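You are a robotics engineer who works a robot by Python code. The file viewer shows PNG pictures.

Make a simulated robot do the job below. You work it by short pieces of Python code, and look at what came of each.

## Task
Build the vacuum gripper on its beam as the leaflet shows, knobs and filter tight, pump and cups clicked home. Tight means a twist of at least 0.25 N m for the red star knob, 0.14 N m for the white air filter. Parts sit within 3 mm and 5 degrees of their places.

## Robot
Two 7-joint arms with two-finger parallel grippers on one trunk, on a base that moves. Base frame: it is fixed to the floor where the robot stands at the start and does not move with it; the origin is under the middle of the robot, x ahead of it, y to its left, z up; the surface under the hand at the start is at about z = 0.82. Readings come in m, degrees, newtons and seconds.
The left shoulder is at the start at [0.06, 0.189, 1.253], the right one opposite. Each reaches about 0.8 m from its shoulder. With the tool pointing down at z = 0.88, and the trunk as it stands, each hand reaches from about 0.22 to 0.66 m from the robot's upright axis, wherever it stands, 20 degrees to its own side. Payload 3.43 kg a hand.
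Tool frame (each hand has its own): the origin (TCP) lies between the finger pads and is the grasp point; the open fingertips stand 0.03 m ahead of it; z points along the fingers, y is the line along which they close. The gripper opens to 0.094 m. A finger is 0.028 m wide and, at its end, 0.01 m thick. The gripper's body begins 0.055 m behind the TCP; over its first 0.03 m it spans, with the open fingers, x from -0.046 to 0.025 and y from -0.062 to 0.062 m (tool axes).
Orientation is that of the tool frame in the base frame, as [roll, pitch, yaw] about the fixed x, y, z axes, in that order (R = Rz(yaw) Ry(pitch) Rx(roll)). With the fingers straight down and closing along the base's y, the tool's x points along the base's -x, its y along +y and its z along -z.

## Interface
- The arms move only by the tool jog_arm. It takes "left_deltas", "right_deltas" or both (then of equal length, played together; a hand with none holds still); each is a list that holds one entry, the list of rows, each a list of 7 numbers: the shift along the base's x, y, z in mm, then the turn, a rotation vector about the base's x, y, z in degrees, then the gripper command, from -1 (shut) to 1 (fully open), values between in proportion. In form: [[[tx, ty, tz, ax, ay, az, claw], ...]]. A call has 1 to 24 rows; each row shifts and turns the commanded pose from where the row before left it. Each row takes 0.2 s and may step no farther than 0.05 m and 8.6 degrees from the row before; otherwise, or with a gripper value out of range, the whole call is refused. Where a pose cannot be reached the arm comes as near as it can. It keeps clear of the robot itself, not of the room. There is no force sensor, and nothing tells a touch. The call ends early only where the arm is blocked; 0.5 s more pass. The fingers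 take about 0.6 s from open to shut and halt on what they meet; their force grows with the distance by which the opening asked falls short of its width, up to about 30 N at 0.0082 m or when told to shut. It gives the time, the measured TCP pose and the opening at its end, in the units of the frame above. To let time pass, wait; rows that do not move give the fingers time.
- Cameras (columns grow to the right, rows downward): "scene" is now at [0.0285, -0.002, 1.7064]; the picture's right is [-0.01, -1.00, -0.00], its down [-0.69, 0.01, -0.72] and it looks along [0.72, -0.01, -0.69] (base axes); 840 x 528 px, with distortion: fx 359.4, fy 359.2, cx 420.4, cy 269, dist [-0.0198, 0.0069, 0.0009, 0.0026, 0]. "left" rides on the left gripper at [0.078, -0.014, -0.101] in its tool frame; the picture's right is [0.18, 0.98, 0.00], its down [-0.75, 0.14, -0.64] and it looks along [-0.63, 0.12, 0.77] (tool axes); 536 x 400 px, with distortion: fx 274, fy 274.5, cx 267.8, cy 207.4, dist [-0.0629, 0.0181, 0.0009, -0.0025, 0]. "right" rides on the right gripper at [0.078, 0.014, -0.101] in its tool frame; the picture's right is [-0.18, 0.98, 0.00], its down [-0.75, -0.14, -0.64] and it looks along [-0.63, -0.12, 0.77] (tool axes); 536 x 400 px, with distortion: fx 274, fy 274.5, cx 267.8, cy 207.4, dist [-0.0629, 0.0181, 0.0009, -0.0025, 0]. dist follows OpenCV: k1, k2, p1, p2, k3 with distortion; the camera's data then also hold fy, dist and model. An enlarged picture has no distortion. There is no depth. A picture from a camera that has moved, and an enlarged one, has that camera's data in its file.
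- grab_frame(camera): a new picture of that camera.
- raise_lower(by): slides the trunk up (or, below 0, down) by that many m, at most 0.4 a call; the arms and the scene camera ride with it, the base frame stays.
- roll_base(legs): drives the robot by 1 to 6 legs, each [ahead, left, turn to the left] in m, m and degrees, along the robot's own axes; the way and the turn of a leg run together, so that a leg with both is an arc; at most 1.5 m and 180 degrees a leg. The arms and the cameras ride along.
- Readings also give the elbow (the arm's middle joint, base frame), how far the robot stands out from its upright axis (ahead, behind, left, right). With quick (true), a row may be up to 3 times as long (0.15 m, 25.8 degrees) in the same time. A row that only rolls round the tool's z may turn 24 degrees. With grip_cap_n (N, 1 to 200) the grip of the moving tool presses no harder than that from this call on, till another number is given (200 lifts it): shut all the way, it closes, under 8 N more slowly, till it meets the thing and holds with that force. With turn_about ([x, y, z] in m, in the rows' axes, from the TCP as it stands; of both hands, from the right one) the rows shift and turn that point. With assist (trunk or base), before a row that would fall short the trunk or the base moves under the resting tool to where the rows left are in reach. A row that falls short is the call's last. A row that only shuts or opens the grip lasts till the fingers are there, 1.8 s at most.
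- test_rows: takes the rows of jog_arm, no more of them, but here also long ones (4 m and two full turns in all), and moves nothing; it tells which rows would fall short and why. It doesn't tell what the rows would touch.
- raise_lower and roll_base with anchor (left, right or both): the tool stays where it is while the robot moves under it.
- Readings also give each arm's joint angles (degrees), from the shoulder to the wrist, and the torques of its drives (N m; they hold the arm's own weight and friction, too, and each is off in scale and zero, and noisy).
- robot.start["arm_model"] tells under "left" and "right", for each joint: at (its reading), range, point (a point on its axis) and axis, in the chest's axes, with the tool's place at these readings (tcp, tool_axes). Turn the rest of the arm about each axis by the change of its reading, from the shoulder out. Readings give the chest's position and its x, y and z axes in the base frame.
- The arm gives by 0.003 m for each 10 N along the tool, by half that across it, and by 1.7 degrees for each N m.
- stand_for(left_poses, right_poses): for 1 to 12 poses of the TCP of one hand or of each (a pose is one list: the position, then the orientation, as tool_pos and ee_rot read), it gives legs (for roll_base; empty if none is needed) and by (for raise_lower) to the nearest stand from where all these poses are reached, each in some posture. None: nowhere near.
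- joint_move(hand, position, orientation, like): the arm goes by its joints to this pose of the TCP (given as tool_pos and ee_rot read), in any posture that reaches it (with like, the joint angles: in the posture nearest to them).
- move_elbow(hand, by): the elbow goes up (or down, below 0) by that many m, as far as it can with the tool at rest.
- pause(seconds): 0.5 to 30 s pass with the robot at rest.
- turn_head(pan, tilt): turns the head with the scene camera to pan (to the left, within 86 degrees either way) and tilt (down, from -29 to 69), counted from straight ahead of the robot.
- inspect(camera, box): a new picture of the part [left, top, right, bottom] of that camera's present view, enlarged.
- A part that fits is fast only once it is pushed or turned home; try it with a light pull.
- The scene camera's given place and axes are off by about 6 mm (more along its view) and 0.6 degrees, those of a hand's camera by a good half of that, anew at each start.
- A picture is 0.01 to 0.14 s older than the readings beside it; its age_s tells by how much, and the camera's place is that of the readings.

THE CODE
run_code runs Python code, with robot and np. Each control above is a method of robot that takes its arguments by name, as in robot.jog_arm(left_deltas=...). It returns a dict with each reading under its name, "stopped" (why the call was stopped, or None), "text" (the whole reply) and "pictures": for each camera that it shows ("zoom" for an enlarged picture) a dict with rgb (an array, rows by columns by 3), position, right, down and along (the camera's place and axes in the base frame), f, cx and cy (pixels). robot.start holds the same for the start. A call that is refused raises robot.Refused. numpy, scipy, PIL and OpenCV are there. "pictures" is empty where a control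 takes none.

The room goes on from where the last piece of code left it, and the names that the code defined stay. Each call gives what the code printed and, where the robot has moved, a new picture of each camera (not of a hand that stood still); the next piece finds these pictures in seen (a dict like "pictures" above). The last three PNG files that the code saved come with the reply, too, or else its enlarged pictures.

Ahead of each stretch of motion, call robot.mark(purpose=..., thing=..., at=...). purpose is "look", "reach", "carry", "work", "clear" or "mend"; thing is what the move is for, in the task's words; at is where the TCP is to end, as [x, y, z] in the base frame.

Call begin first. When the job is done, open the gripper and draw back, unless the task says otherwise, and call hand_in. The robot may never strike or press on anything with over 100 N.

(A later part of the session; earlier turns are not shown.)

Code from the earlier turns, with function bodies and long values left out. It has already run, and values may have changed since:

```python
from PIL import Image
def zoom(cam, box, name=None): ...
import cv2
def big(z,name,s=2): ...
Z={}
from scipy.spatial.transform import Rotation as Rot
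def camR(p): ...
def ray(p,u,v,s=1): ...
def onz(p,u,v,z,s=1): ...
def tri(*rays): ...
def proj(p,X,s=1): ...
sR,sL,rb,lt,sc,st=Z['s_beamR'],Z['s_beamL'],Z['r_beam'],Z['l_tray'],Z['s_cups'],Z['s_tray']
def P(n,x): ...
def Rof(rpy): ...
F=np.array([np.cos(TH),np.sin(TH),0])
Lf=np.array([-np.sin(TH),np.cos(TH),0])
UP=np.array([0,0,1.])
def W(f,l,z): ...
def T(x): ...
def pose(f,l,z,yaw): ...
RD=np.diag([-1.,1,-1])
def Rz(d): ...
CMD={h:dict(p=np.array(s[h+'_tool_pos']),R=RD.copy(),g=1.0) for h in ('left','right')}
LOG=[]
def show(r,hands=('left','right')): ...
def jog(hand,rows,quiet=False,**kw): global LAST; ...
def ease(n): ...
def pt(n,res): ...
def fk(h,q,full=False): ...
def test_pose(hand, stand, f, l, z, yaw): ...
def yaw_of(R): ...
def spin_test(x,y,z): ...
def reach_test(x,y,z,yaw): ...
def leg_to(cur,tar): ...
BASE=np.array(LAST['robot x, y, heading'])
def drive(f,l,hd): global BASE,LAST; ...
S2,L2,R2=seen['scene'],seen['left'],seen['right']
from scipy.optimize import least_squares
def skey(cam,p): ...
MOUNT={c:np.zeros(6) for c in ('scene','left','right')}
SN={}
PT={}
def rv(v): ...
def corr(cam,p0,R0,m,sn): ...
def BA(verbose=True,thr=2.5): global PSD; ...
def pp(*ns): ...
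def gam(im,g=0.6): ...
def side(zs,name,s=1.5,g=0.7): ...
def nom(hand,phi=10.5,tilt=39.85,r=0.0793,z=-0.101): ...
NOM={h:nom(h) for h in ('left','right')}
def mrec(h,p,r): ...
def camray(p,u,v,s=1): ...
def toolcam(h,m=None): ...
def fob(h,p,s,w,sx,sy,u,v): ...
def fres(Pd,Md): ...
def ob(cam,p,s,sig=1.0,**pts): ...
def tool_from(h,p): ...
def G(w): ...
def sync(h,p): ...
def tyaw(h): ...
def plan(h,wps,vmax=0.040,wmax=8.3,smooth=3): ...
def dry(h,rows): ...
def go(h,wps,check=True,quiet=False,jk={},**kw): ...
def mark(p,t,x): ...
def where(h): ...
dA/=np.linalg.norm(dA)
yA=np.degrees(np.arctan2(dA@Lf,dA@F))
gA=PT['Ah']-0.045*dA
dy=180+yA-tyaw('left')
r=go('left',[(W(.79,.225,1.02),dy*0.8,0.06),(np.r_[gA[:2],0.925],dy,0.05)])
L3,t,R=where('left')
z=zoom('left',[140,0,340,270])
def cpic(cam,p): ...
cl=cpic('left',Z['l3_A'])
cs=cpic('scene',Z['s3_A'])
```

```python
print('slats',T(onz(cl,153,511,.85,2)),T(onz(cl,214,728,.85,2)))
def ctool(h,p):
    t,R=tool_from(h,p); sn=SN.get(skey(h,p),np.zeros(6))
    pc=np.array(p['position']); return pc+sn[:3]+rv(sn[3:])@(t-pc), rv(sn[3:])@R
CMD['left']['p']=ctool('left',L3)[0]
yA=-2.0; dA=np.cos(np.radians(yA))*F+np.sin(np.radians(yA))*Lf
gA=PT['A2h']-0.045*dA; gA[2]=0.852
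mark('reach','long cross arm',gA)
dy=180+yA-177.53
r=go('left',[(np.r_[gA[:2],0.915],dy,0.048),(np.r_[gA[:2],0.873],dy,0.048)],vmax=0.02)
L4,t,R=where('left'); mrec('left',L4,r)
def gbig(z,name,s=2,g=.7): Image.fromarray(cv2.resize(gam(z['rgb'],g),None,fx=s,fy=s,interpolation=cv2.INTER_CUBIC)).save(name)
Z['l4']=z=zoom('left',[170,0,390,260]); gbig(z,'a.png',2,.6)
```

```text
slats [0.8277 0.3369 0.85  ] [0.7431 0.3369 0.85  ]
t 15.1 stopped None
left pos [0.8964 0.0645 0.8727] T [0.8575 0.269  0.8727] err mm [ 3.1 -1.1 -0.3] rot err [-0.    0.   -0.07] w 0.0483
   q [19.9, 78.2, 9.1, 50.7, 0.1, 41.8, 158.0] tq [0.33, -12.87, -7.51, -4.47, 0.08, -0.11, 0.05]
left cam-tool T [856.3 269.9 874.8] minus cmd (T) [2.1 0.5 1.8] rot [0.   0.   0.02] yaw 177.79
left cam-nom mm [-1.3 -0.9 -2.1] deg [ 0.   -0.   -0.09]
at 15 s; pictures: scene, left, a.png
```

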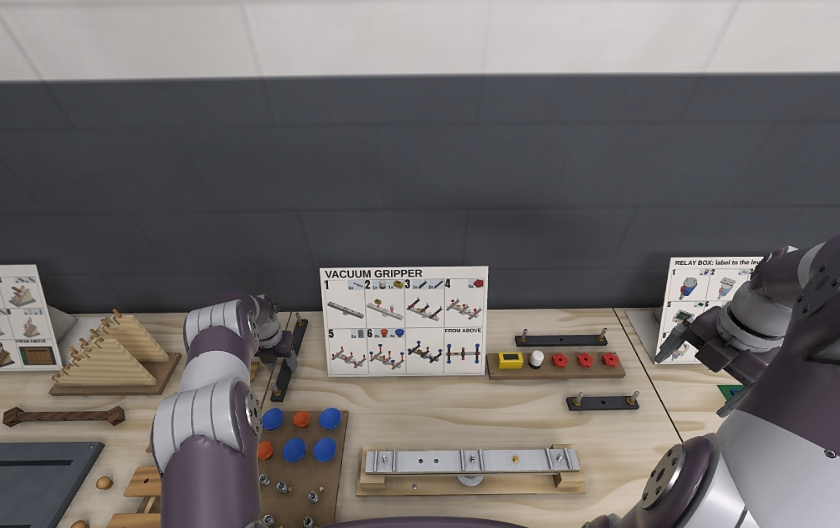

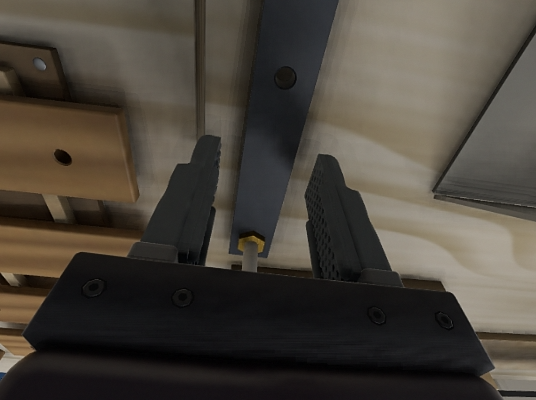

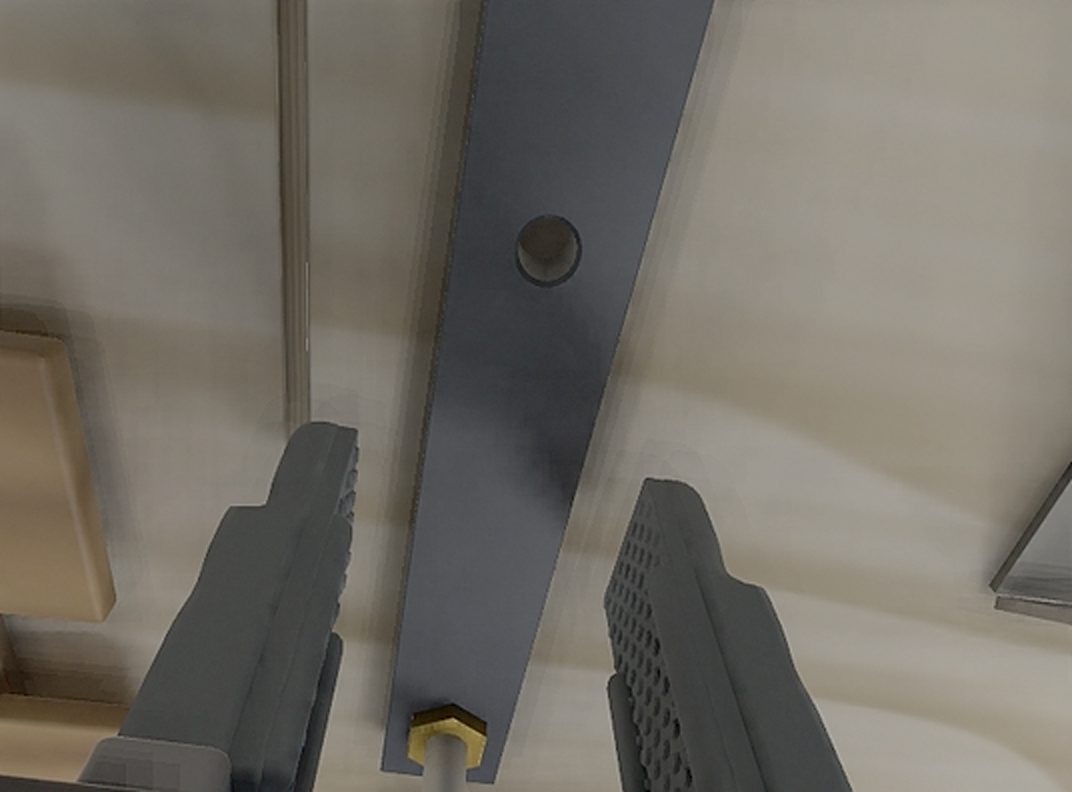

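```python
ob('left',Z['l4'],2,A2h=(549,250.5))
fob('left',Z['l4'],2,.0483,1,-1,358,429); fob('left',Z['l4'],2,.0483,1,1,644,478); fob('left',Z['l4'],2,.0483,-1,1,603,602)
BA(); pp('A2h'); print(PT['fing'])
for k in SN: print(k[:4],np.round(SN[k][:3]*1e3,1),np.round(np.degrees(SN[k][3:]),2))
cl=cpic('left',Z['l4']); t,R=ctool('left',L4); print('tool',T(t))
for u,v in ((485,3),(387,740),(714,3),(500,760),(549,250.5),(516,250),(582,250)): 
    X=onz(cl,u,v,.832,2); print(T(X),np.round(1e3*R.T@(X-t),1))
```

```text
scene [ 0.23  6.38 11.59] [ 0.3  -0.26  0.08] +- [1.79 1.81 1.27] [0.12 0.1  0.09]
left [ 1.03 -2.5   5.79] [ 0.01 -0.    0.01] +- [0.36 0.45 0.78] [0.14 0.13 0.09]
right [-0.95  0.21 -1.51] [0.05 0.18 0.45] +- [0.31 0.41 0.72] [0.11 0.1  0.08]
rms 0.49 n 155
A2h T [899.4 267.2 831.9] +- [0.6 0.6 1.7]
[0.0139 0.0007 0.0299]
('left', np.float64(0.3085), np.float64(0.137), np.float64(1.2491)) [-0.6  0.1 -0.2] [0.01 0.04 0.01]
('left', np.float64(0.6029), np.float64(-0.1009), np.float64(1.2478)) [ 0.7 -0.4  0.3] [-0.02 -0.05 -0.01]
('right', np.float64(0.2441), np.float64(-0.418), np.float64(1.2164)) [-0.1 -0.   0.2] [ 0.01 -0.   -0.01]
('right', np.float64(0.3433), np.float64(-0.5093), np.float64(1.2978)) [ 0.8 -0.  -0. ] [-0.02 -0.   -0.02]
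('right', np.float64(0.4876), np.float64(-0.7364), np.float64(1.2971)) [-0.5  0.  -0. ] [ 0.01  0.03 -0.01]
('scene', np.float64(0.0285), np.float64(-0.002), np.float64(1.7064)) [ 0.  -0.1 -0.2] [-0.02  0.01  0.03]
('scene', np.float64(0.2993), np.float64(-0.1705), np.float64(1.7064)) [-0.1  0.1  0. ] [ 0.02 -0.   -0.01]
('left', np.float64(0.982), np.float64(0.0076), np.float64(1.028)) [ 0.  -0.2 -0.1] [-0.01 -0.    0.  ]
('scene', np.float64(0.2994), np.float64(-0.1687), np.float64(1.7064)) [ 0.1 -0.   0. ] [ 0.   -0.02 -0.02]
('left', np.float64(0.9744), np.float64(0.0587), np.float64(0.9758)) [-0.2  0.6  0. ] [ 0.01  0.   -0.  ]
tool [0.856  0.2704 0.8748]
[0.9288 0.2815 0.832 ] [ 72.3 -13.9  42.8]
[0.7812 0.2861 0.832 ] [-75.3 -12.8  42.9]
[0.9332 0.2509 0.832 ] [77.9 16.5 42.8]
[0.7779 0.257  0.832 ] [-77.5  16.4  42.8]
[0.8995 0.2671 0.832 ] [43.6  1.6 42.8]
[0.8988 0.2724 0.832 ] [42.7 -3.6 42.8]
[0.9003 0.2619 0.832 ] [44.6  6.7 42.8]
at 15 s; pictures: none, as the robot has not moved
```

```python
def rel(h,d,dyaw=0,w=None,**kw): return go(h,[(CMD[h]['p']+np.asarray(d),dyaw,w)],**kw)
def grip(h,w=None,cap=None,quiet=False):
    g=-1 if w is None else G(w); kw={} if cap is None else dict(grip_cap_n=cap)
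    return jog(h,[[0,0,0,0,0,0,g]],quiet=quiet,**kw)
CMD['left']['p']=t.copy()
gA=t+R@np.array([0,0.0016,0]); gA[2]=0.8525
mark('reach','long cross arm',gA)
r=go('left',[(gA,0,None)],vmax=0.012,smooth=2,quiet=True)
r=grip('left'); L5,t5,R5=where('left'); Z['l5']=zoom('left',[170,0,390,260])
mark('carry','long cross arm',W(.78,.26,.98))
r=rel('left',[0,0,0.03],vmax=0.015,smooth=2)
L6,t,R=where('left'); Z['l6']=zoom('left',[170,0,390,260]); side([Z['l5'],Z['l6']],'a.png',1.5,.6)
```

```text
t 16.7 stopped None
left pos [0.8943 0.0642 0.8509] T [0.8555 0.2682 0.8509] err mm [-0.5 -0.5 -1.6] rot err [-0.    0.   -0.07] w 0.0296
   q [19.7, 82.8, 8.2, 47.0, 0.1, 41.7, 158.3] tq [0.56, -12.76, -7.77, -4.59, 0.05, -0.13, 0.06]
left cam-tool T [855.3 269.  851.2] minus cmd (T) [-0.6  0.2 -1.3] rot [-0.04  0.02 -0.1 ] yaw 177.67
t 17.8 stopped None
left pos [0.8967 0.0636 0.8803] T [0.858  0.2682 0.8803] err mm [ 1.9 -1.1 -2.2] rot err [ 0.05  0.19 -0.07] w 0.0296
   q [19.7, 76.9, 9.3, 51.4, -0.1, 42.4, 158.4] tq [0.51, -13.62, -9.25, -6.03, 0.11, -0.19, 0.02]
left cam-tool T [855.8 267.6 882.3] minus cmd (T) [-0.1 -1.2 -0.2] rot [0.12 0.4  0.05] yaw 177.83
at 18 s; pictures: scene, left, a.png
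```

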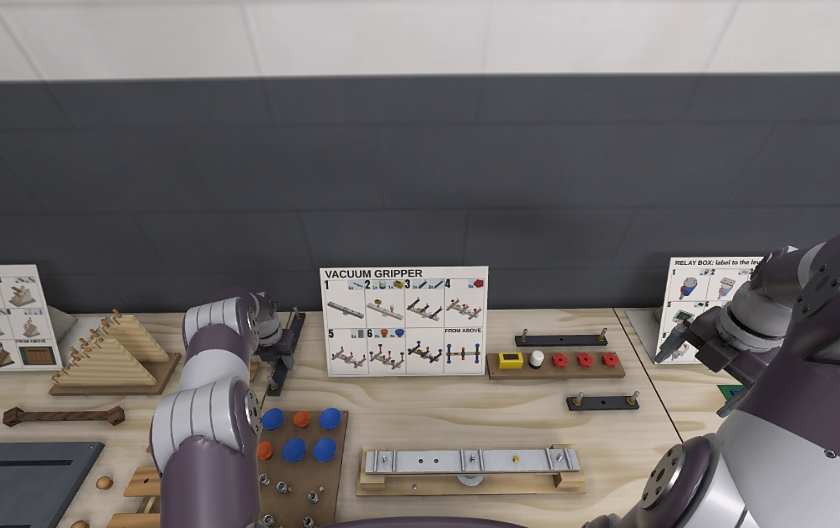

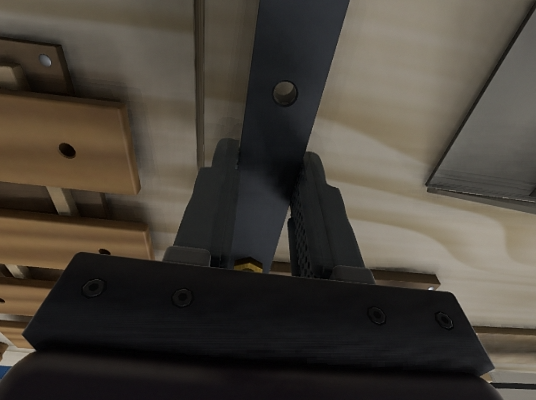

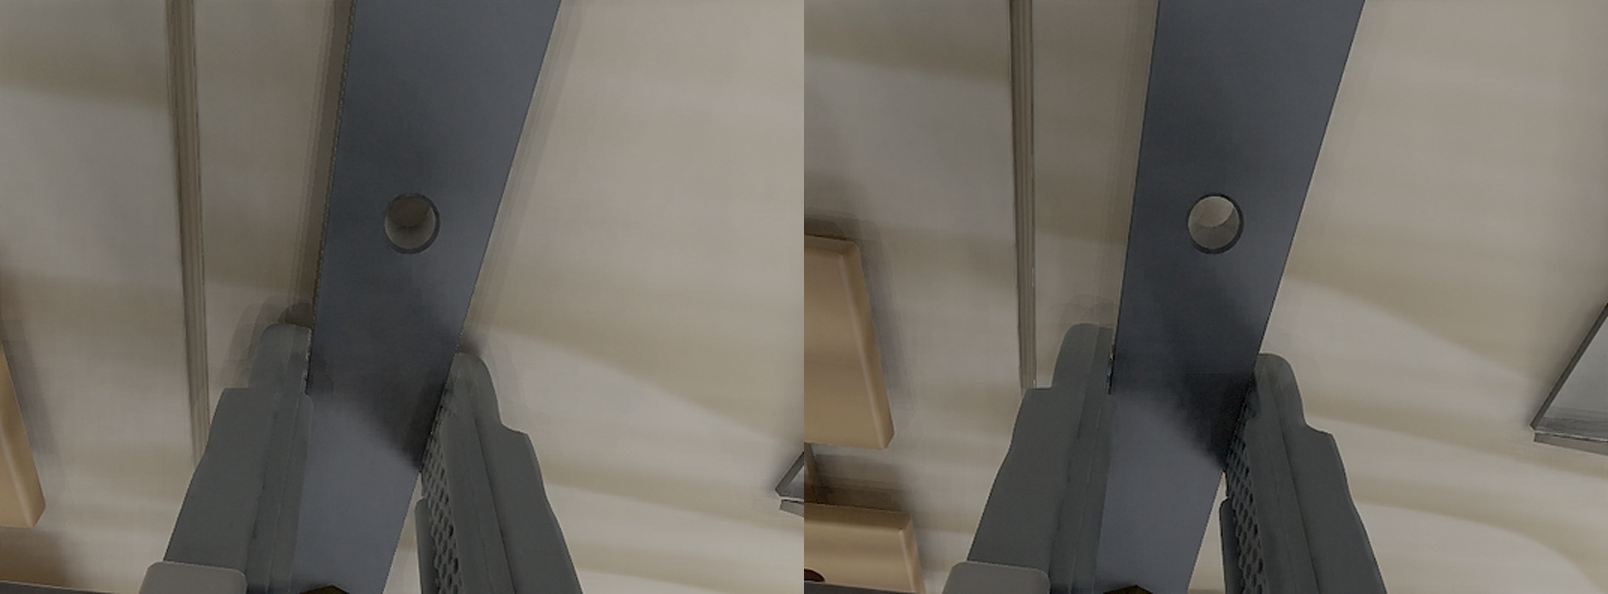

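```python
def RB(x,y,z): return Rz(BASE[2])@np.array([x,y,0])+np.array([BASE[0],BASE[1],z])
mark('carry','long cross arm',W(.55,.12,1.02))
p0=CMD['left']['p']; dy=166.7+BASE[2]+13.3-177.8
r=go('left',[(p0+np.array([-.015,0,.09]),dy*.3,None),(RB(.353,.384,1.02),dy,None)],vmax=0.035)
r=drive(0.297,-0.335,13.3); ST3=r
S7=robot.grab_frame(camera='scene')['pictures']['scene']; R7,t,R=where('right'); L7,_,_=where('left')
```

```text
t 20.4 stopped None
left pos [0.7019 0.1245 1.0177] T [0.6544 0.2826 1.0177] err mm [ 0.1 -1.5 -2.3] rot err [-0.27  0.14  0.23] w 0.0296
   q [33.5, 25.5, 28.1, 104.9, 0.5, 21.5, 133.1] tq [0.43, -9.38, -7.4, -3.81, 0.03, -0.08, 0.08]
leg [-0.028853798500799225, -0.23575568162982338, 13.6]
base [ 0.2125 -0.3927  0.3   ] [ 0.2971 -0.3333  0.    ]
t 22.7 stopped None
left pos [ 0.5665 -0.0128  1.0185] T [0.5543 0.1179 1.0185] err mm [ 3.  -5.9 -1.5] rot err [-0.17  0.14  0.03] w 0.0296
   q [33.5, 25.4, 28.1, 105.0, 0.5, 21.5, 133.1] tq [0.48, -8.77, -7.23, -3.83, 0.19, -0.08, -0.02]
right pos [ 0.5354 -0.824   1.1974] T [ 0.7106 -0.6787  1.1974] err mm [-3.1 -4.3  1.1] rot err [ 0.14 -0.04 -0.2 ] w 0.0938
   q [43.2, 11.6, 9.9, 106.7, 0.2, 51.8, -161.3] tq [0.26, -7.12, -6.69, -3.41, -0.15, -0.02, -0.11]
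right cam-tool T [ 709.1 -678.9 1197.1] minus cmd (T) [-3.5 -5.1  0.7] rot [ 0.19  0.03 -0.38] yaw 131.12
left cam-tool T [ 552.7  118.  1018.3] minus cmd (T) [ 2.7 -4.9 -1.7] rot [-0.22  0.14  0.05] yaw 180.33
at 23 s; pictures: scene, right, left
```

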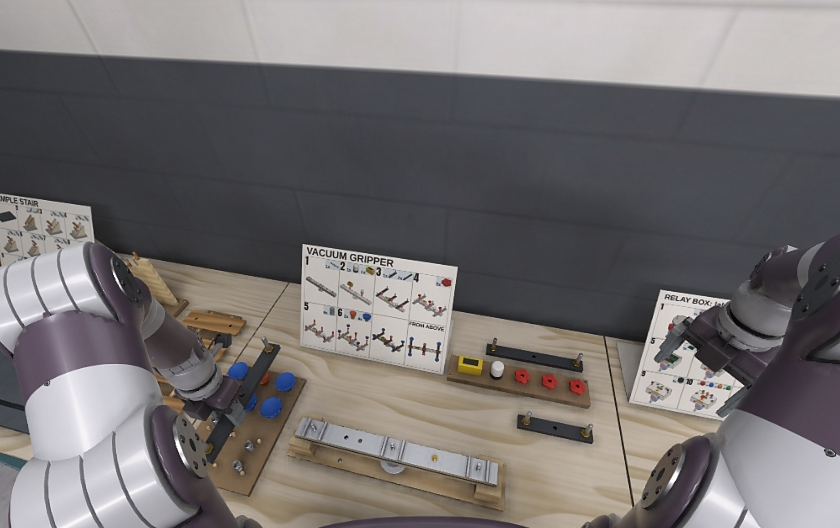

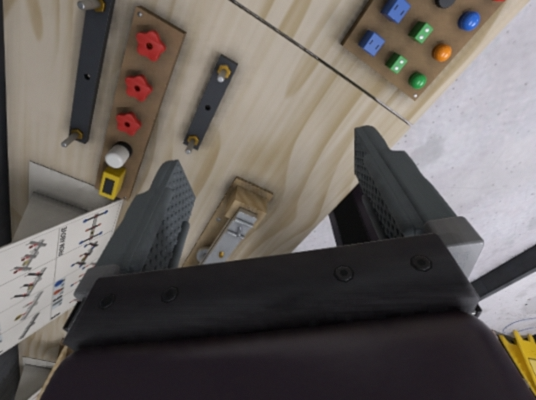

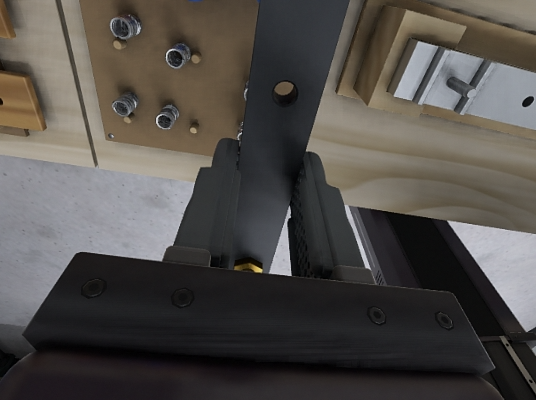

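```python
Z['s7_tray']=z=zoom('scene',[445,335,605,450]); big(z,'a.png',1.5)
Z['s7_beamL']=z=zoom('scene',[280,400,420,488]); big(z,'b.png',1.5)
Z['s7_beamR']=z=zoom('scene',[375,425,515,513]); big(z,'c.png',1.5)
```

```text
at 23 s; pictures: a.png, b.png, c.png
```

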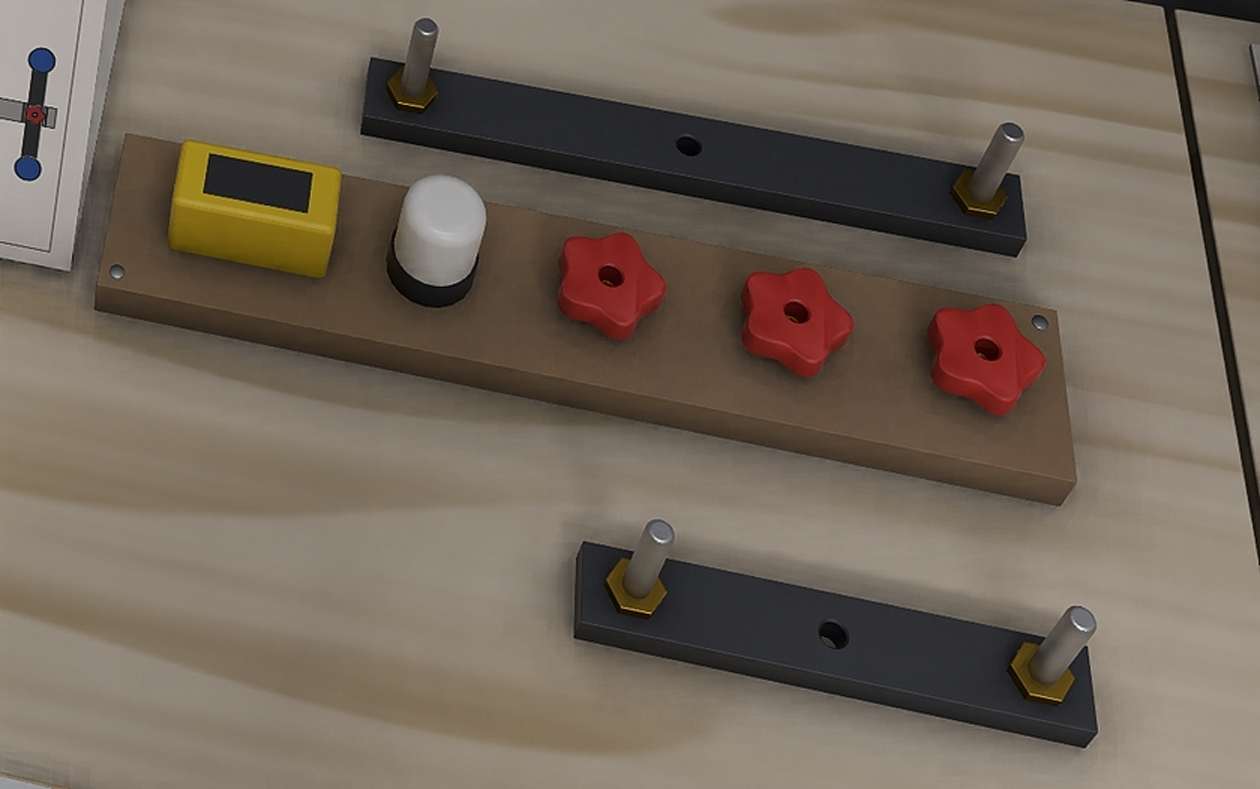

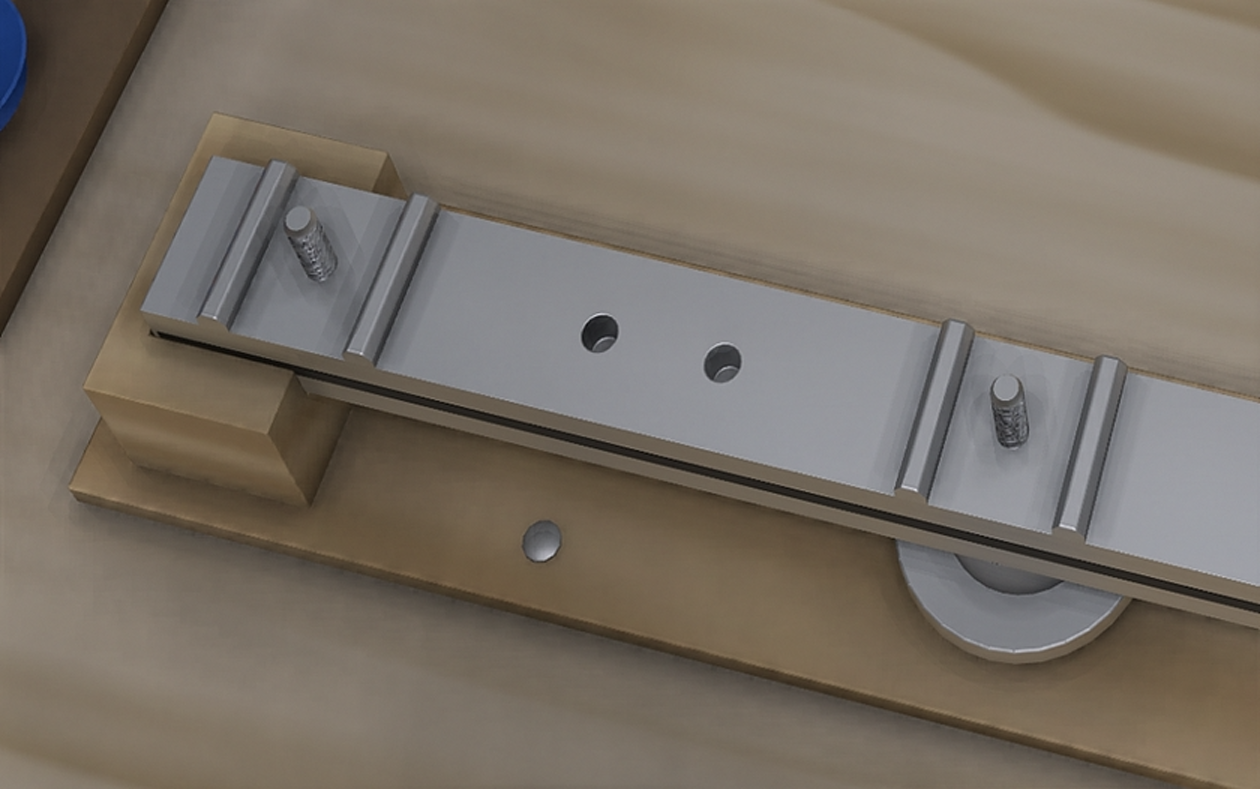

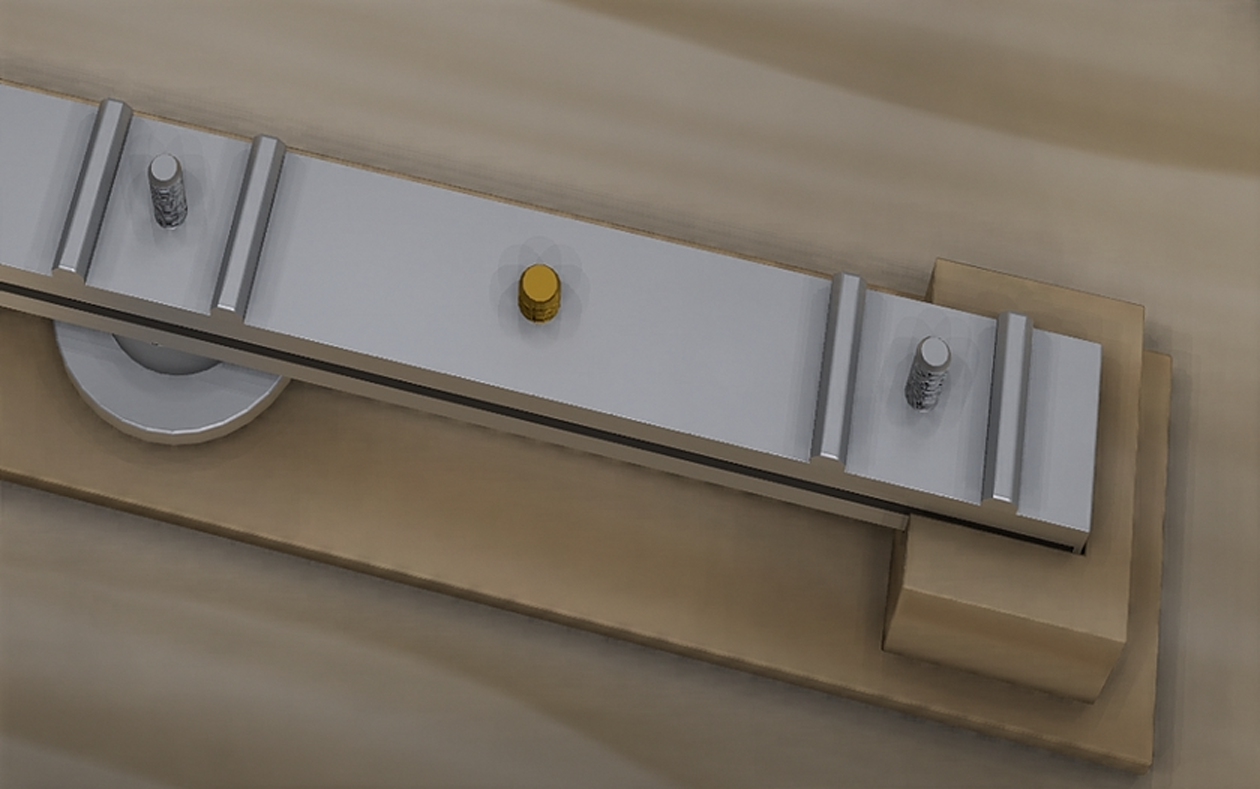

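```python
Z['r7_tray']=z=zoom('right',[50,95,210,210]); big(z,'a.png',2)
Z['l7_beam']=z=zoom('left',[370,0,536,135]); gbig(z,'b.png',2,.8)
Z['l7_spr']=z=zoom('left',[85,0,260,150]); gbig(z,'c.png',2,.8)
```

```text
at 23 s; pictures: a.png, b.png, c.png
```

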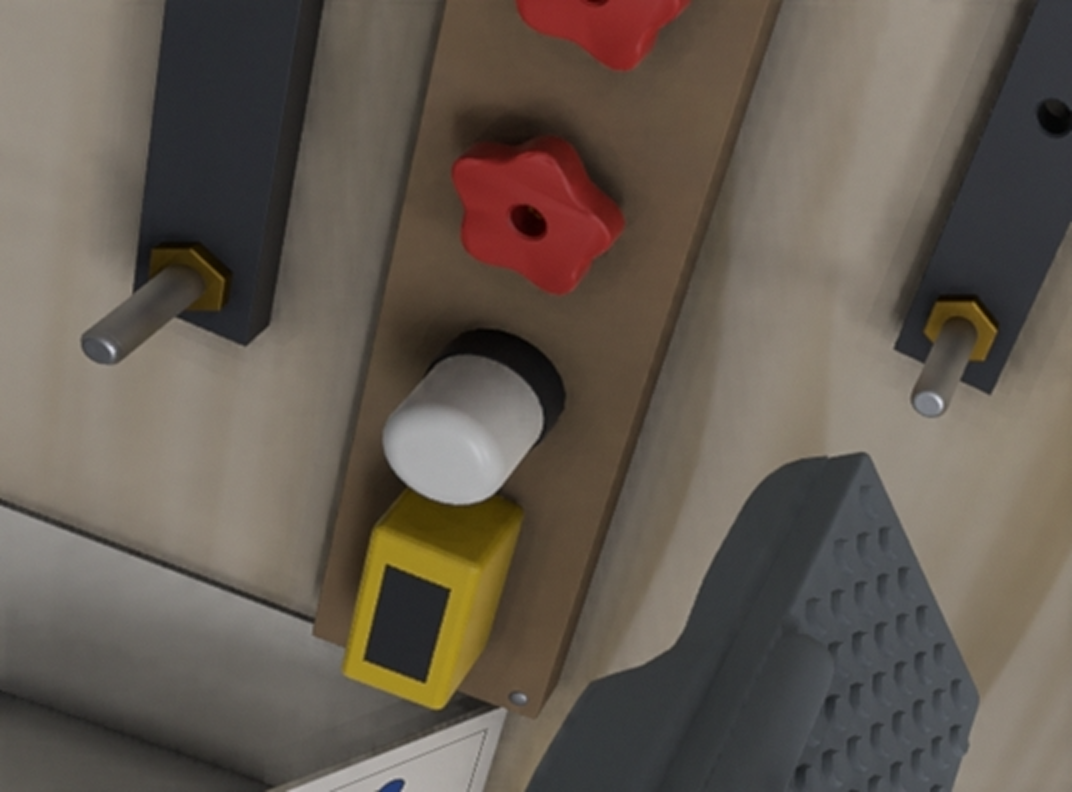

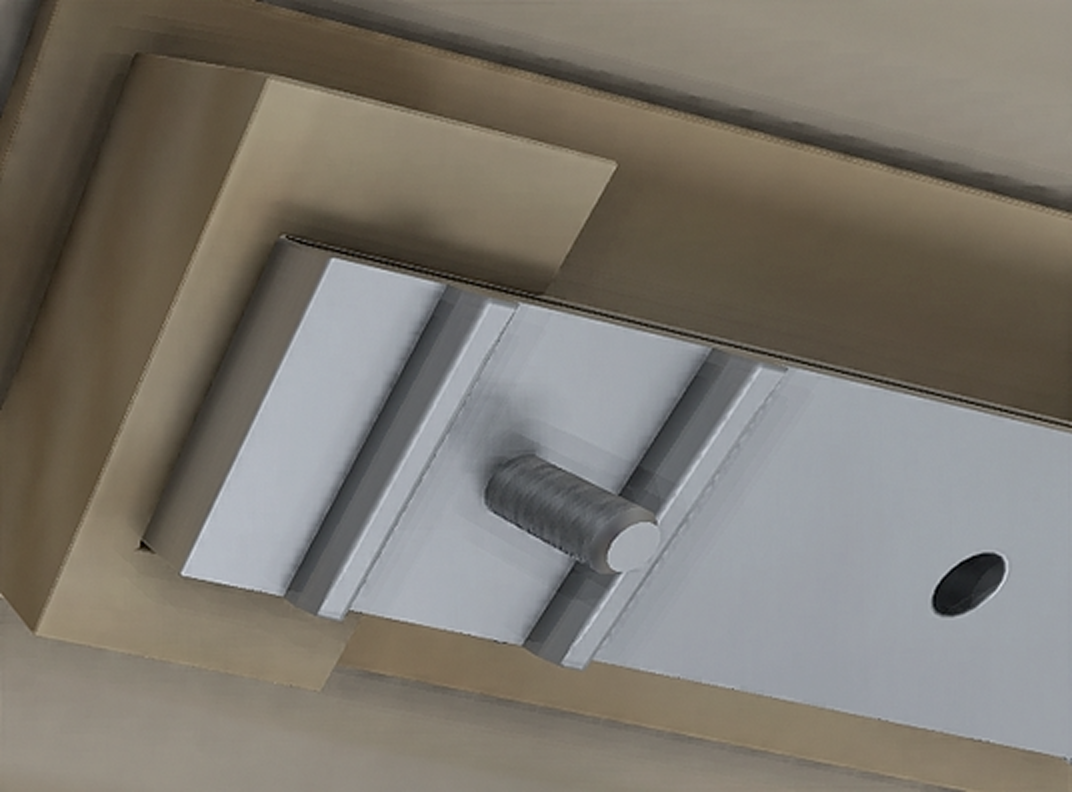

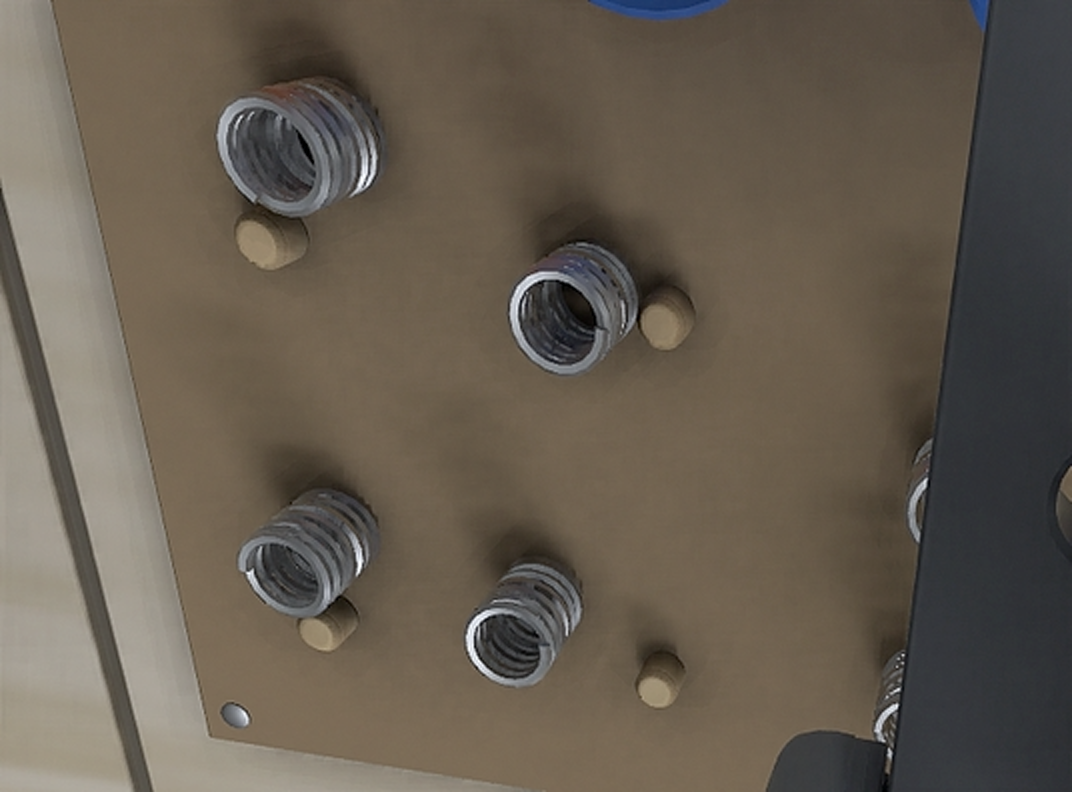

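```python
ob('scene',Z['s7_tray'],1.5,k1=(611,276),k2=(796,313),k3=(988,349),Bh=(688,145),Blt=(426,25),Brt=(1012,132),Slt=(660,531),Srt=(1081,618),Sh=(833,635),riv3=(117,271),riv4=(1040,322),pFL=(209,153),pFR=(313,172),pNR=(308,213),pNL=(203,192),lfBR=(71,269))
ob('scene',Z['s7_beamL'],1.5,sLt=(298,218),h1=(600,332),h2=(723,363),sMt=(1007,388),riv=(541,540),bmFL=(214,156),bmNL=(141,311),blkFL=(214,112),blkNL=(83,388),blkNL2=(268,433),blkFL2=(388,153))
ob('scene',Z['s7_beamR'],1.5,nip=(540,281),sRt=(935,351),blkNR2=(902,587),bmFR=(1101,345),bmNR=(1089,532),blkNR=(1126,641))
ob('right',Z['r7_tray'],2,k1=(528,221),Blt=(99,348),Slt=(928,403),Sh=(1055,117),riv3=(518,697),pFR=(386,565),pNR=(451,588),pNL=(424,682),pFL=(364,660))
ob('left',Z['l7_beam'],2,sLt=(634,546),h1=(970,584),bmFL=(331,258),bmNL=(183,575),blkFL=(269,79),blkNL=(35,634),blkNL2=(320,690),blkFL2=(617,162))
ob('left',Z['l7_spr'],2,riv1=(235,714),sp1=(273,157),sp2=(559,323),sp3=(285,576),sp4=(510,647))
BA(); print(PT['fing']); pp(*[n for n in sorted(PT) if n[0] in 'BSkpsnhb'])
for k in SN: print(k[:4],np.round(SN[k][:3]*1e3,1),np.round(np.degrees(SN[k][3:]),2))
def circ(c,r,n=48,e1=F,e2=Lf):
    a=np.linspace(0,2*np.pi,n+1); return c+r*(np.cos(a)[:,None]*e1+np.sin(a)[:,None]*e2)
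def draw(p,curves,s=2,g=.8,crop=None):
    im=cv2.resize(gam(p['rgb'],g),None,fx=s,fy=s,interpolation=cv2.INTER_CUBIC)
    cols=[(0,255,0),(255,0,255),(0,255,255),(255,255,0),(255,80,0)]
    for i,c in enumerate(curves):
        uv=proj(p,c,s)
        if len(uv)==1: cv2.drawMarker(im,tuple(np.round(uv[0]).astype(int).tolist()),cols[i%5],cv2.MARKER_CROSS,12,1)
        else: cv2.polylines(im,[np.round(uv*16).astype(np.int32)],False,cols[i%5],1,cv2.LINE_AA,4)
    if crop is not None:
        c=np.round(proj(p,crop[0],s)[0]).astype(int); h=crop[1]
        im=cv2.copyMakeBorder(im,h+2000,h+2000,h+2000,h+2000,cv2.BORDER_CONSTANT)[c[1]+2000:c[1]+2000+2*h,c[0]+2000:c[0]+2000+2*h]
    return im
def save(name,*ims):
    H=max(i.shape[0] for i in ims); Image.fromarray(np.hstack([np.pad(i,((0,H-i.shape[0]),(0,0),(0,0))) for i in ims])).save(name)
cf=(PT['k1']+(PT['k1']-PT['k3'])/2); cf[2]=0
cv=[circ(cf+UP*.838,.017),circ(cf+UP*.850,.017),circ(cf+UP*.878,.015),cf+UP*.884]
save('a.png',draw(cpic('scene',Z['s7_tray']),cv,5,crop=(cf+UP*.86,280)),draw(cpic('right',Z['r7_tray']),cv,5,crop=(cf+UP*.86,280)),draw(cpic('scene',st),cv,5,crop=(cf+UP*.86,280)))
print(T(cf))
```

```text
scene [ 0.53  6.36 11.8 ] [ 0.31 -0.28  0.11] +- [1.26 1.5  1.1 ] [0.1  0.08 0.07]
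left [ 0.9  -2.71  5.76] [-0.07  0.04  0.09] +- [0.27 0.39 0.72] [0.11 0.1  0.07]
right [-0.95  0.16 -1.6 ] [0.03 0.18 0.45] +- [0.27 0.39 0.67] [0.1  0.08 0.08]
rms 0.56 n 212
[0.0139 0.0007 0.0299]
Bh T [ 942.2 -503.8  833.6] +- [1.2 1.1 1.7]
Blt T [ 943.  -392.3  879.6] +- [0.8 0.6 1.1]
Brt T [ 943.6 -616.1  878.6] +- [1.3 1.4 1.8]
Sh T [ 752.1 -553.2  832.1] +- [0.7 0.7 1.2]
Slt T [ 751.9 -485.   879.6] +- [0.6 0.6 1. ]
Srt T [ 751.6 -620.1  880.8] +- [1.  1.4 2.2]
blkFL T [636.   30.  878.9] +- [0.5 0.5 1. ]
blkFL2 T [636.3 -19.5 878.5] +- [0.5 0.5 1. ]
blkNL T [564.6  29.8 878.6] +- [0.5 0.5 1. ]
blkNL2 T [564.7 -19.7 878.4] +- [0.5 0.5 1. ]
blkNR T [ 564.8 -431.2  878.4] +- [0.5 0.6 1. ]
blkNR2 T [ 564.1 -381.3  879.6] +- [0.5 0.6 1.1]
bmFL T [620.2  18.8 892.7] +- [0.5 0.5 1. ]
bmFR T [ 620.3 -420.3  892.8] +- [0.5 0.5 0.9]
bmNL T [580.5  18.5 892.8] +- [0.5 0.5 1. ]
bmNR T [ 580.4 -420.   892.9] +- [0.5 0.5 1. ]
h1 T [600.5 -94.8 893.4] +- [0.5 0.4 1. ]
h2 T [ 600.3 -126.8  893.6] +- [0.5 0.5 1. ]
k1 T [ 859.6 -470.4  858.8] +- [0.7 0.6 1.1]
k2 T [ 859.4 -537.9  858.7] +- [1.1 1.1 1.6]
k3 T [ 859.9 -606.3  858.1] +- [1.1 1.2 1.7]
nip T [ 600.4 -290.5  904.8] +- [0.5 0.5 0.9]
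pFL T [ 868.4 -315.6  875.2] +- [0.7 0.5 1.1]
pFR T [ 868.2 -355.2  875.6] +- [0.7 0.6 1.1]
pNL T [ 851.1 -315.5  875. ] +- [0.7 0.5 1. ]
pNR T [ 850.9 -355.2  875. ] +- [0.7 0.6 1. ]
sLt T [600.4 -20.7 920.8] +- [0.5 0.5 0.9]
sMt T [ 600.3 -200.7  920.9] +- [0.5 0.4 0.9]
sRt T [ 600.2 -380.3  920.8] +- [0.5 0.5 0.9]
sp1 T [582.  240.4 857.2] +- [0.6 0.6 1.2]
sp2 T [566.6 197.5 857.2] +- [0.6 0.6 1.2]
sp3 T [514.3 248.8 857.6] +- [0.6 0.6 1.2]
sp4 T [507.8 208.7 857.3] +- [0.6 0.6 1.2]
sp5 T [547.4 128.3 858.5] +- [0.9 0.6 1.8]
sp6 T [504.1 129.1 858.4] +- [0.9 0.6 1.9]
('left', np.float64(0.3085), np.float64(0.137), np.float64(1.2491)) [-0.6 -0.  -0. ] [0.01 0.02 0.01]
('left', np.float64(0.6029), np.float64(-0.1009), np.float64(1.2478)) [ 0.3 -0.3  0.5] [-0.01 -0.04  0.  ]
('right', np.float64(0.2441), np.float64(-0.418), np.float64(1.2164)) [0.  0.2 0.3] [ 0.04 -0.01 -0.01]
('right', np.float64(0.3433), np.float64(-0.5093), np.float64(1.2978)) [0.9 0.1 0.4] [ 0.   -0.01 -0.01]
('right', np.float64(0.4876), np.float64(-0.7364), np.float64(1.2971)) [-0.5  0.3 -0. ] [ 0.03  0.02 -0.02]
('scene', np.float64(0.0285), np.float64(-0.002), np.float64(1.7064)) [-0.  -0.2  0. ] [-0.02  0.    0.04]
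('scene', np.float64(0.2993), np.float64(-0.1705), np.float64(1.7064)) [-0.5  0.4  0.3] [ 0.01 -0.01  0.  ]
('left', np.float64(0.982), np.float64(0.0076), np.float64(1.028)) [0. 0. 0.] [ 0. -0. -0.]
('scene', np.float64(0.2994), np.float64(-0.1687), np.float64(1.7064)) [ 0.1  0.1 -0. ] [ 0.01 -0.01 -0.02]
('left', np.float64(0.9744), np.float64(0.0587), np.float64(0.9758)) [-0.2  0.7  0. ] [ 0.01  0.01 -0.  ]
('left', np.float64(0.6445), np.float64(-0.0153), np.float64(1.1191)) [ 0.  -0.7 -1.1] [-0.05 -0.01 -0.05]
('right', np.float64(0.5576), np.float64(-0.8999), np.float64(1.2978)) [ 0.  -0.4 -0.1] [-0.04 -0.   -0.  ]
('scene', np.float64(0.2426), np.float64(-0.3928), np.float64(1.7064)) [ 0.5 -0.2 -0.5] [-0.    0.01 -0.01]
[ 0.8594 -0.4024  0.    ]
at 23 s; pictures: a.png
```

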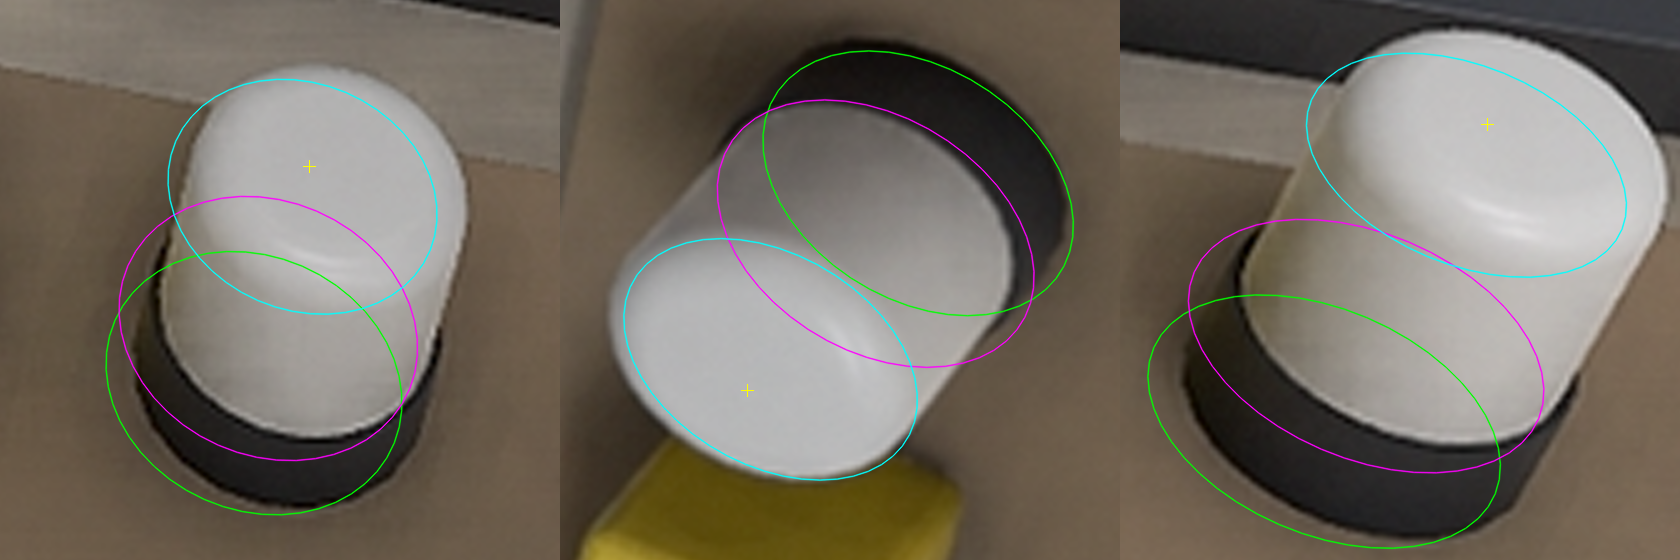

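```python
from scipy.ndimage import map_coordinates, gaussian_filter
def edges(p,X,Xout,win,pol=0,blur=0.8,minc=2.0):
    """X model points, Xout points nudged outward; returns image edge points"""
    uv=proj(p,X); n=proj(p,Xout)-uv; sc=np.linalg.norm(n,axis=1); n/=sc[:,None]
    key=('_g',blur)
    if key not in p: p[key]=gaussian_filter(p['rgb'].astype(float),(blur,blur,0))
    im=p[key]; ts=np.arange(-win,win+.01,.25); H,Wd=im.shape[:2]
    Pp=uv[:,None]+ts[None,:,None]*n[:,None]
    V=np.stack([map_coordinates(im[...,c],[Pp[...,1],Pp[...,0]],order=1,mode='nearest') for c in range(3)],-1)
    g=(V[:,4:]-V[:,:-4]); tm=ts[2:-2]
    m=np.linalg.norm(g,axis=2)/1.73 if pol==0 else pol*g.mean(2)
    i=m.argmax(1); mm=m.max(1)
    w=np.clip(m-0.7*mm[:,None],0,None)*(np.abs(tm[None]-tm[i][:,None])<2.0); tt=(w*tm).sum(1)/np.maximum(w.sum(1),1e-9)
    ok=(mm>minc)&(i>0)&(i<len(tm)-1)&(uv[:,0]>2)&(uv[:,0]<Wd-3)&(uv[:,1]>2)&(uv[:,1]<H-3)
    return uv+tt[:,None]*n,n,ok
def arc(p,c,kind,n=40,half=75):
    d=np.array(p['position'])-c; a0=np.arctan2(d@Lf,d@F)
    if kind=='all': return np.linspace(0,2*np.pi,n,endpoint=False)
    if kind=='near': return a0+np.radians(np.linspace(-half,half,n))
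    if kind=='far': return a0+np.pi+np.radians(np.linspace(-half,half,n))
    return np.concatenate([a0+np.radians(np.linspace(a,b,max(4,int(abs(b-a)/5)))) for a,b in kind])
def cpts(c,r,a): return c+r*(np.cos(a)[:,None]*F+np.sin(a)[:,None]*Lf)
def fitcirc(views,c,r,free='xyzr',wins=(8,4,3),verbose=True):
    """views: (pic,kind,pol)"""
    c=np.array(c,float); x=np.r_[c,r]; idx=['xyzr'.index(k) for k in free]
    for win in wins:
        E=[]
        for p,kind,pol in views:
            a=arc(p,x[:3],kind); e,n,ok=edges(p,cpts(x[:3],x[3],a),cpts(x[:3],x[3]+1e-4,a),win,pol)
            tg=proj(p,cpts(x[:3],x[3],a+.01))-proj(p,cpts(x[:3],x[3],a-.01)); nn=np.stack([tg[:,1],-tg[:,0]],1); nn/=np.linalg.norm(nn,axis=1)[:,None]
            E.append((p,a[ok],e[ok],nn[ok]))
        def res(y):
            xx=x.copy(); xx[idx]=y
            return np.concatenate([((proj(p,cpts(xx[:3],xx[3],a))-e)*nn).sum(1) for p,a,e,nn in E if len(a)])
        sol=least_squares(res,x[idx],x_scale=1e-3,loss='cauchy',f_scale=.6); x[idx]=sol.x
    if verbose: print('circ T',np.round(T(x[:3])*1e3,2),'r',round(x[3]*1e3,2),'med px',np.round(np.median(np.abs(sol.fun)),2),'n',len(sol.fun))
    return x[:3],x[3]
V=[cpic('scene',Z['s7_tray']),cpic('right',Z['r7_tray']),cpic('scene',st),cpic('right',Z['r2_tray']),cpic('scene',Z['s2_tray'])]
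c0=W(.8605,-.4055,0)
c1,r1=fitcirc([(p,'near',-1) for p in V],c0+UP*.851,.0155)
c2,r2=fitcirc([(p,'near',1) for p in V],c0+UP*.839,.017,wins=(5,3,3))
c3,r3=fitcirc([(p,'far',-1) for p in V],c0+UP*.880,.015)
cv=[circ(c1,r1),circ(c2,r2),circ(c3,r3)]
save('a.png',*[draw(p,cv,5,crop=(c1+UP*.01,280)) for p in V[:3]])
```

```text
circ T [ 859.84 -405.17  852.88] r 15.45 med px 0.08 n 200
circ T [ 859.82 -405.08  839.15] r 16.63 med px 0.16 n 200
circ T [ 859.29 -405.09  882.91] r 14.2 med px 0.2 n 200
at 23 s; pictures: a.png
```

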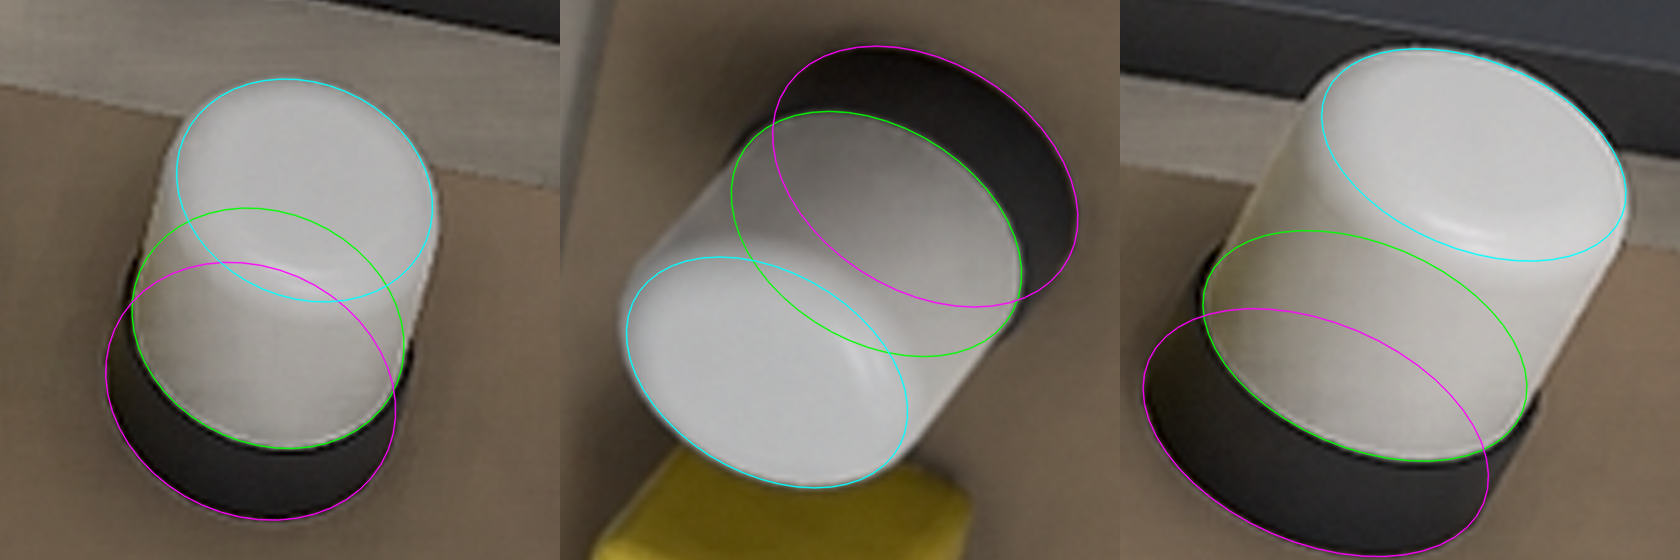

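```python
FIL=c1.copy()
def resync(h,p,r=None,rot=False):
    t,R=ctool(h,p); CMD[h]['p']=t.copy()
    if rot: CMD[h]['R']=Rz(yaw_of(R))@RD
resync('right',R7,rot=True); resync('left',L7,rot=True)
def yto(h,y):
    d=y-tyaw(h); return (d+180)%360-180
def tpic(h,p):
    q={k:v for k,v in p.items()}; t,R=toolcam(h); q['position']=t; q['right'],q['down'],q['along']=R.T; return q
g=np.r_[FIL[:2],0.886]; mark('reach','white air filter',g)
dy=yto('right',90); print(dy)
r=go('right',[(W(.845,-.43,0.99),dy,.05),(np.r_[FIL[:2],0.95],dy,.05),(np.r_[FIL[:2],0.922],dy,.05,0.02)])
R8,t,R=where('right'); mrec('right',R8,r)
Z['r8']=z=zoom('right',[190,70,350,230]); big(z,'a.png',2)
```

```text
-41.11593411801644
t 26.6 stopped None
right pos [ 0.7449 -0.594   0.9234] T [ 0.8616 -0.4067  0.9234] err mm [ 1.3 -1.9  1.4] rot err [-0.12 -0.07  0.3 ] w 0.05
   q [1.5, 58.8, 16.4, 73.5, -0.1, 31.1, -78.5] tq [0.55, -12.5, -7.75, -2.75, -0.1, 0.07, -0.15]
right cam-tool T [ 859.6 -406.1  921.1] minus cmd (T) [-0.2 -0.9 -0.9] rot [ 0.03 -0.03  0.32] yaw 90.32
right cam-nom mm [-0.4  1.8  2.4] deg [-0.08 -0.13 -0.02]
at 27 s; pictures: scene, right, a.png
```

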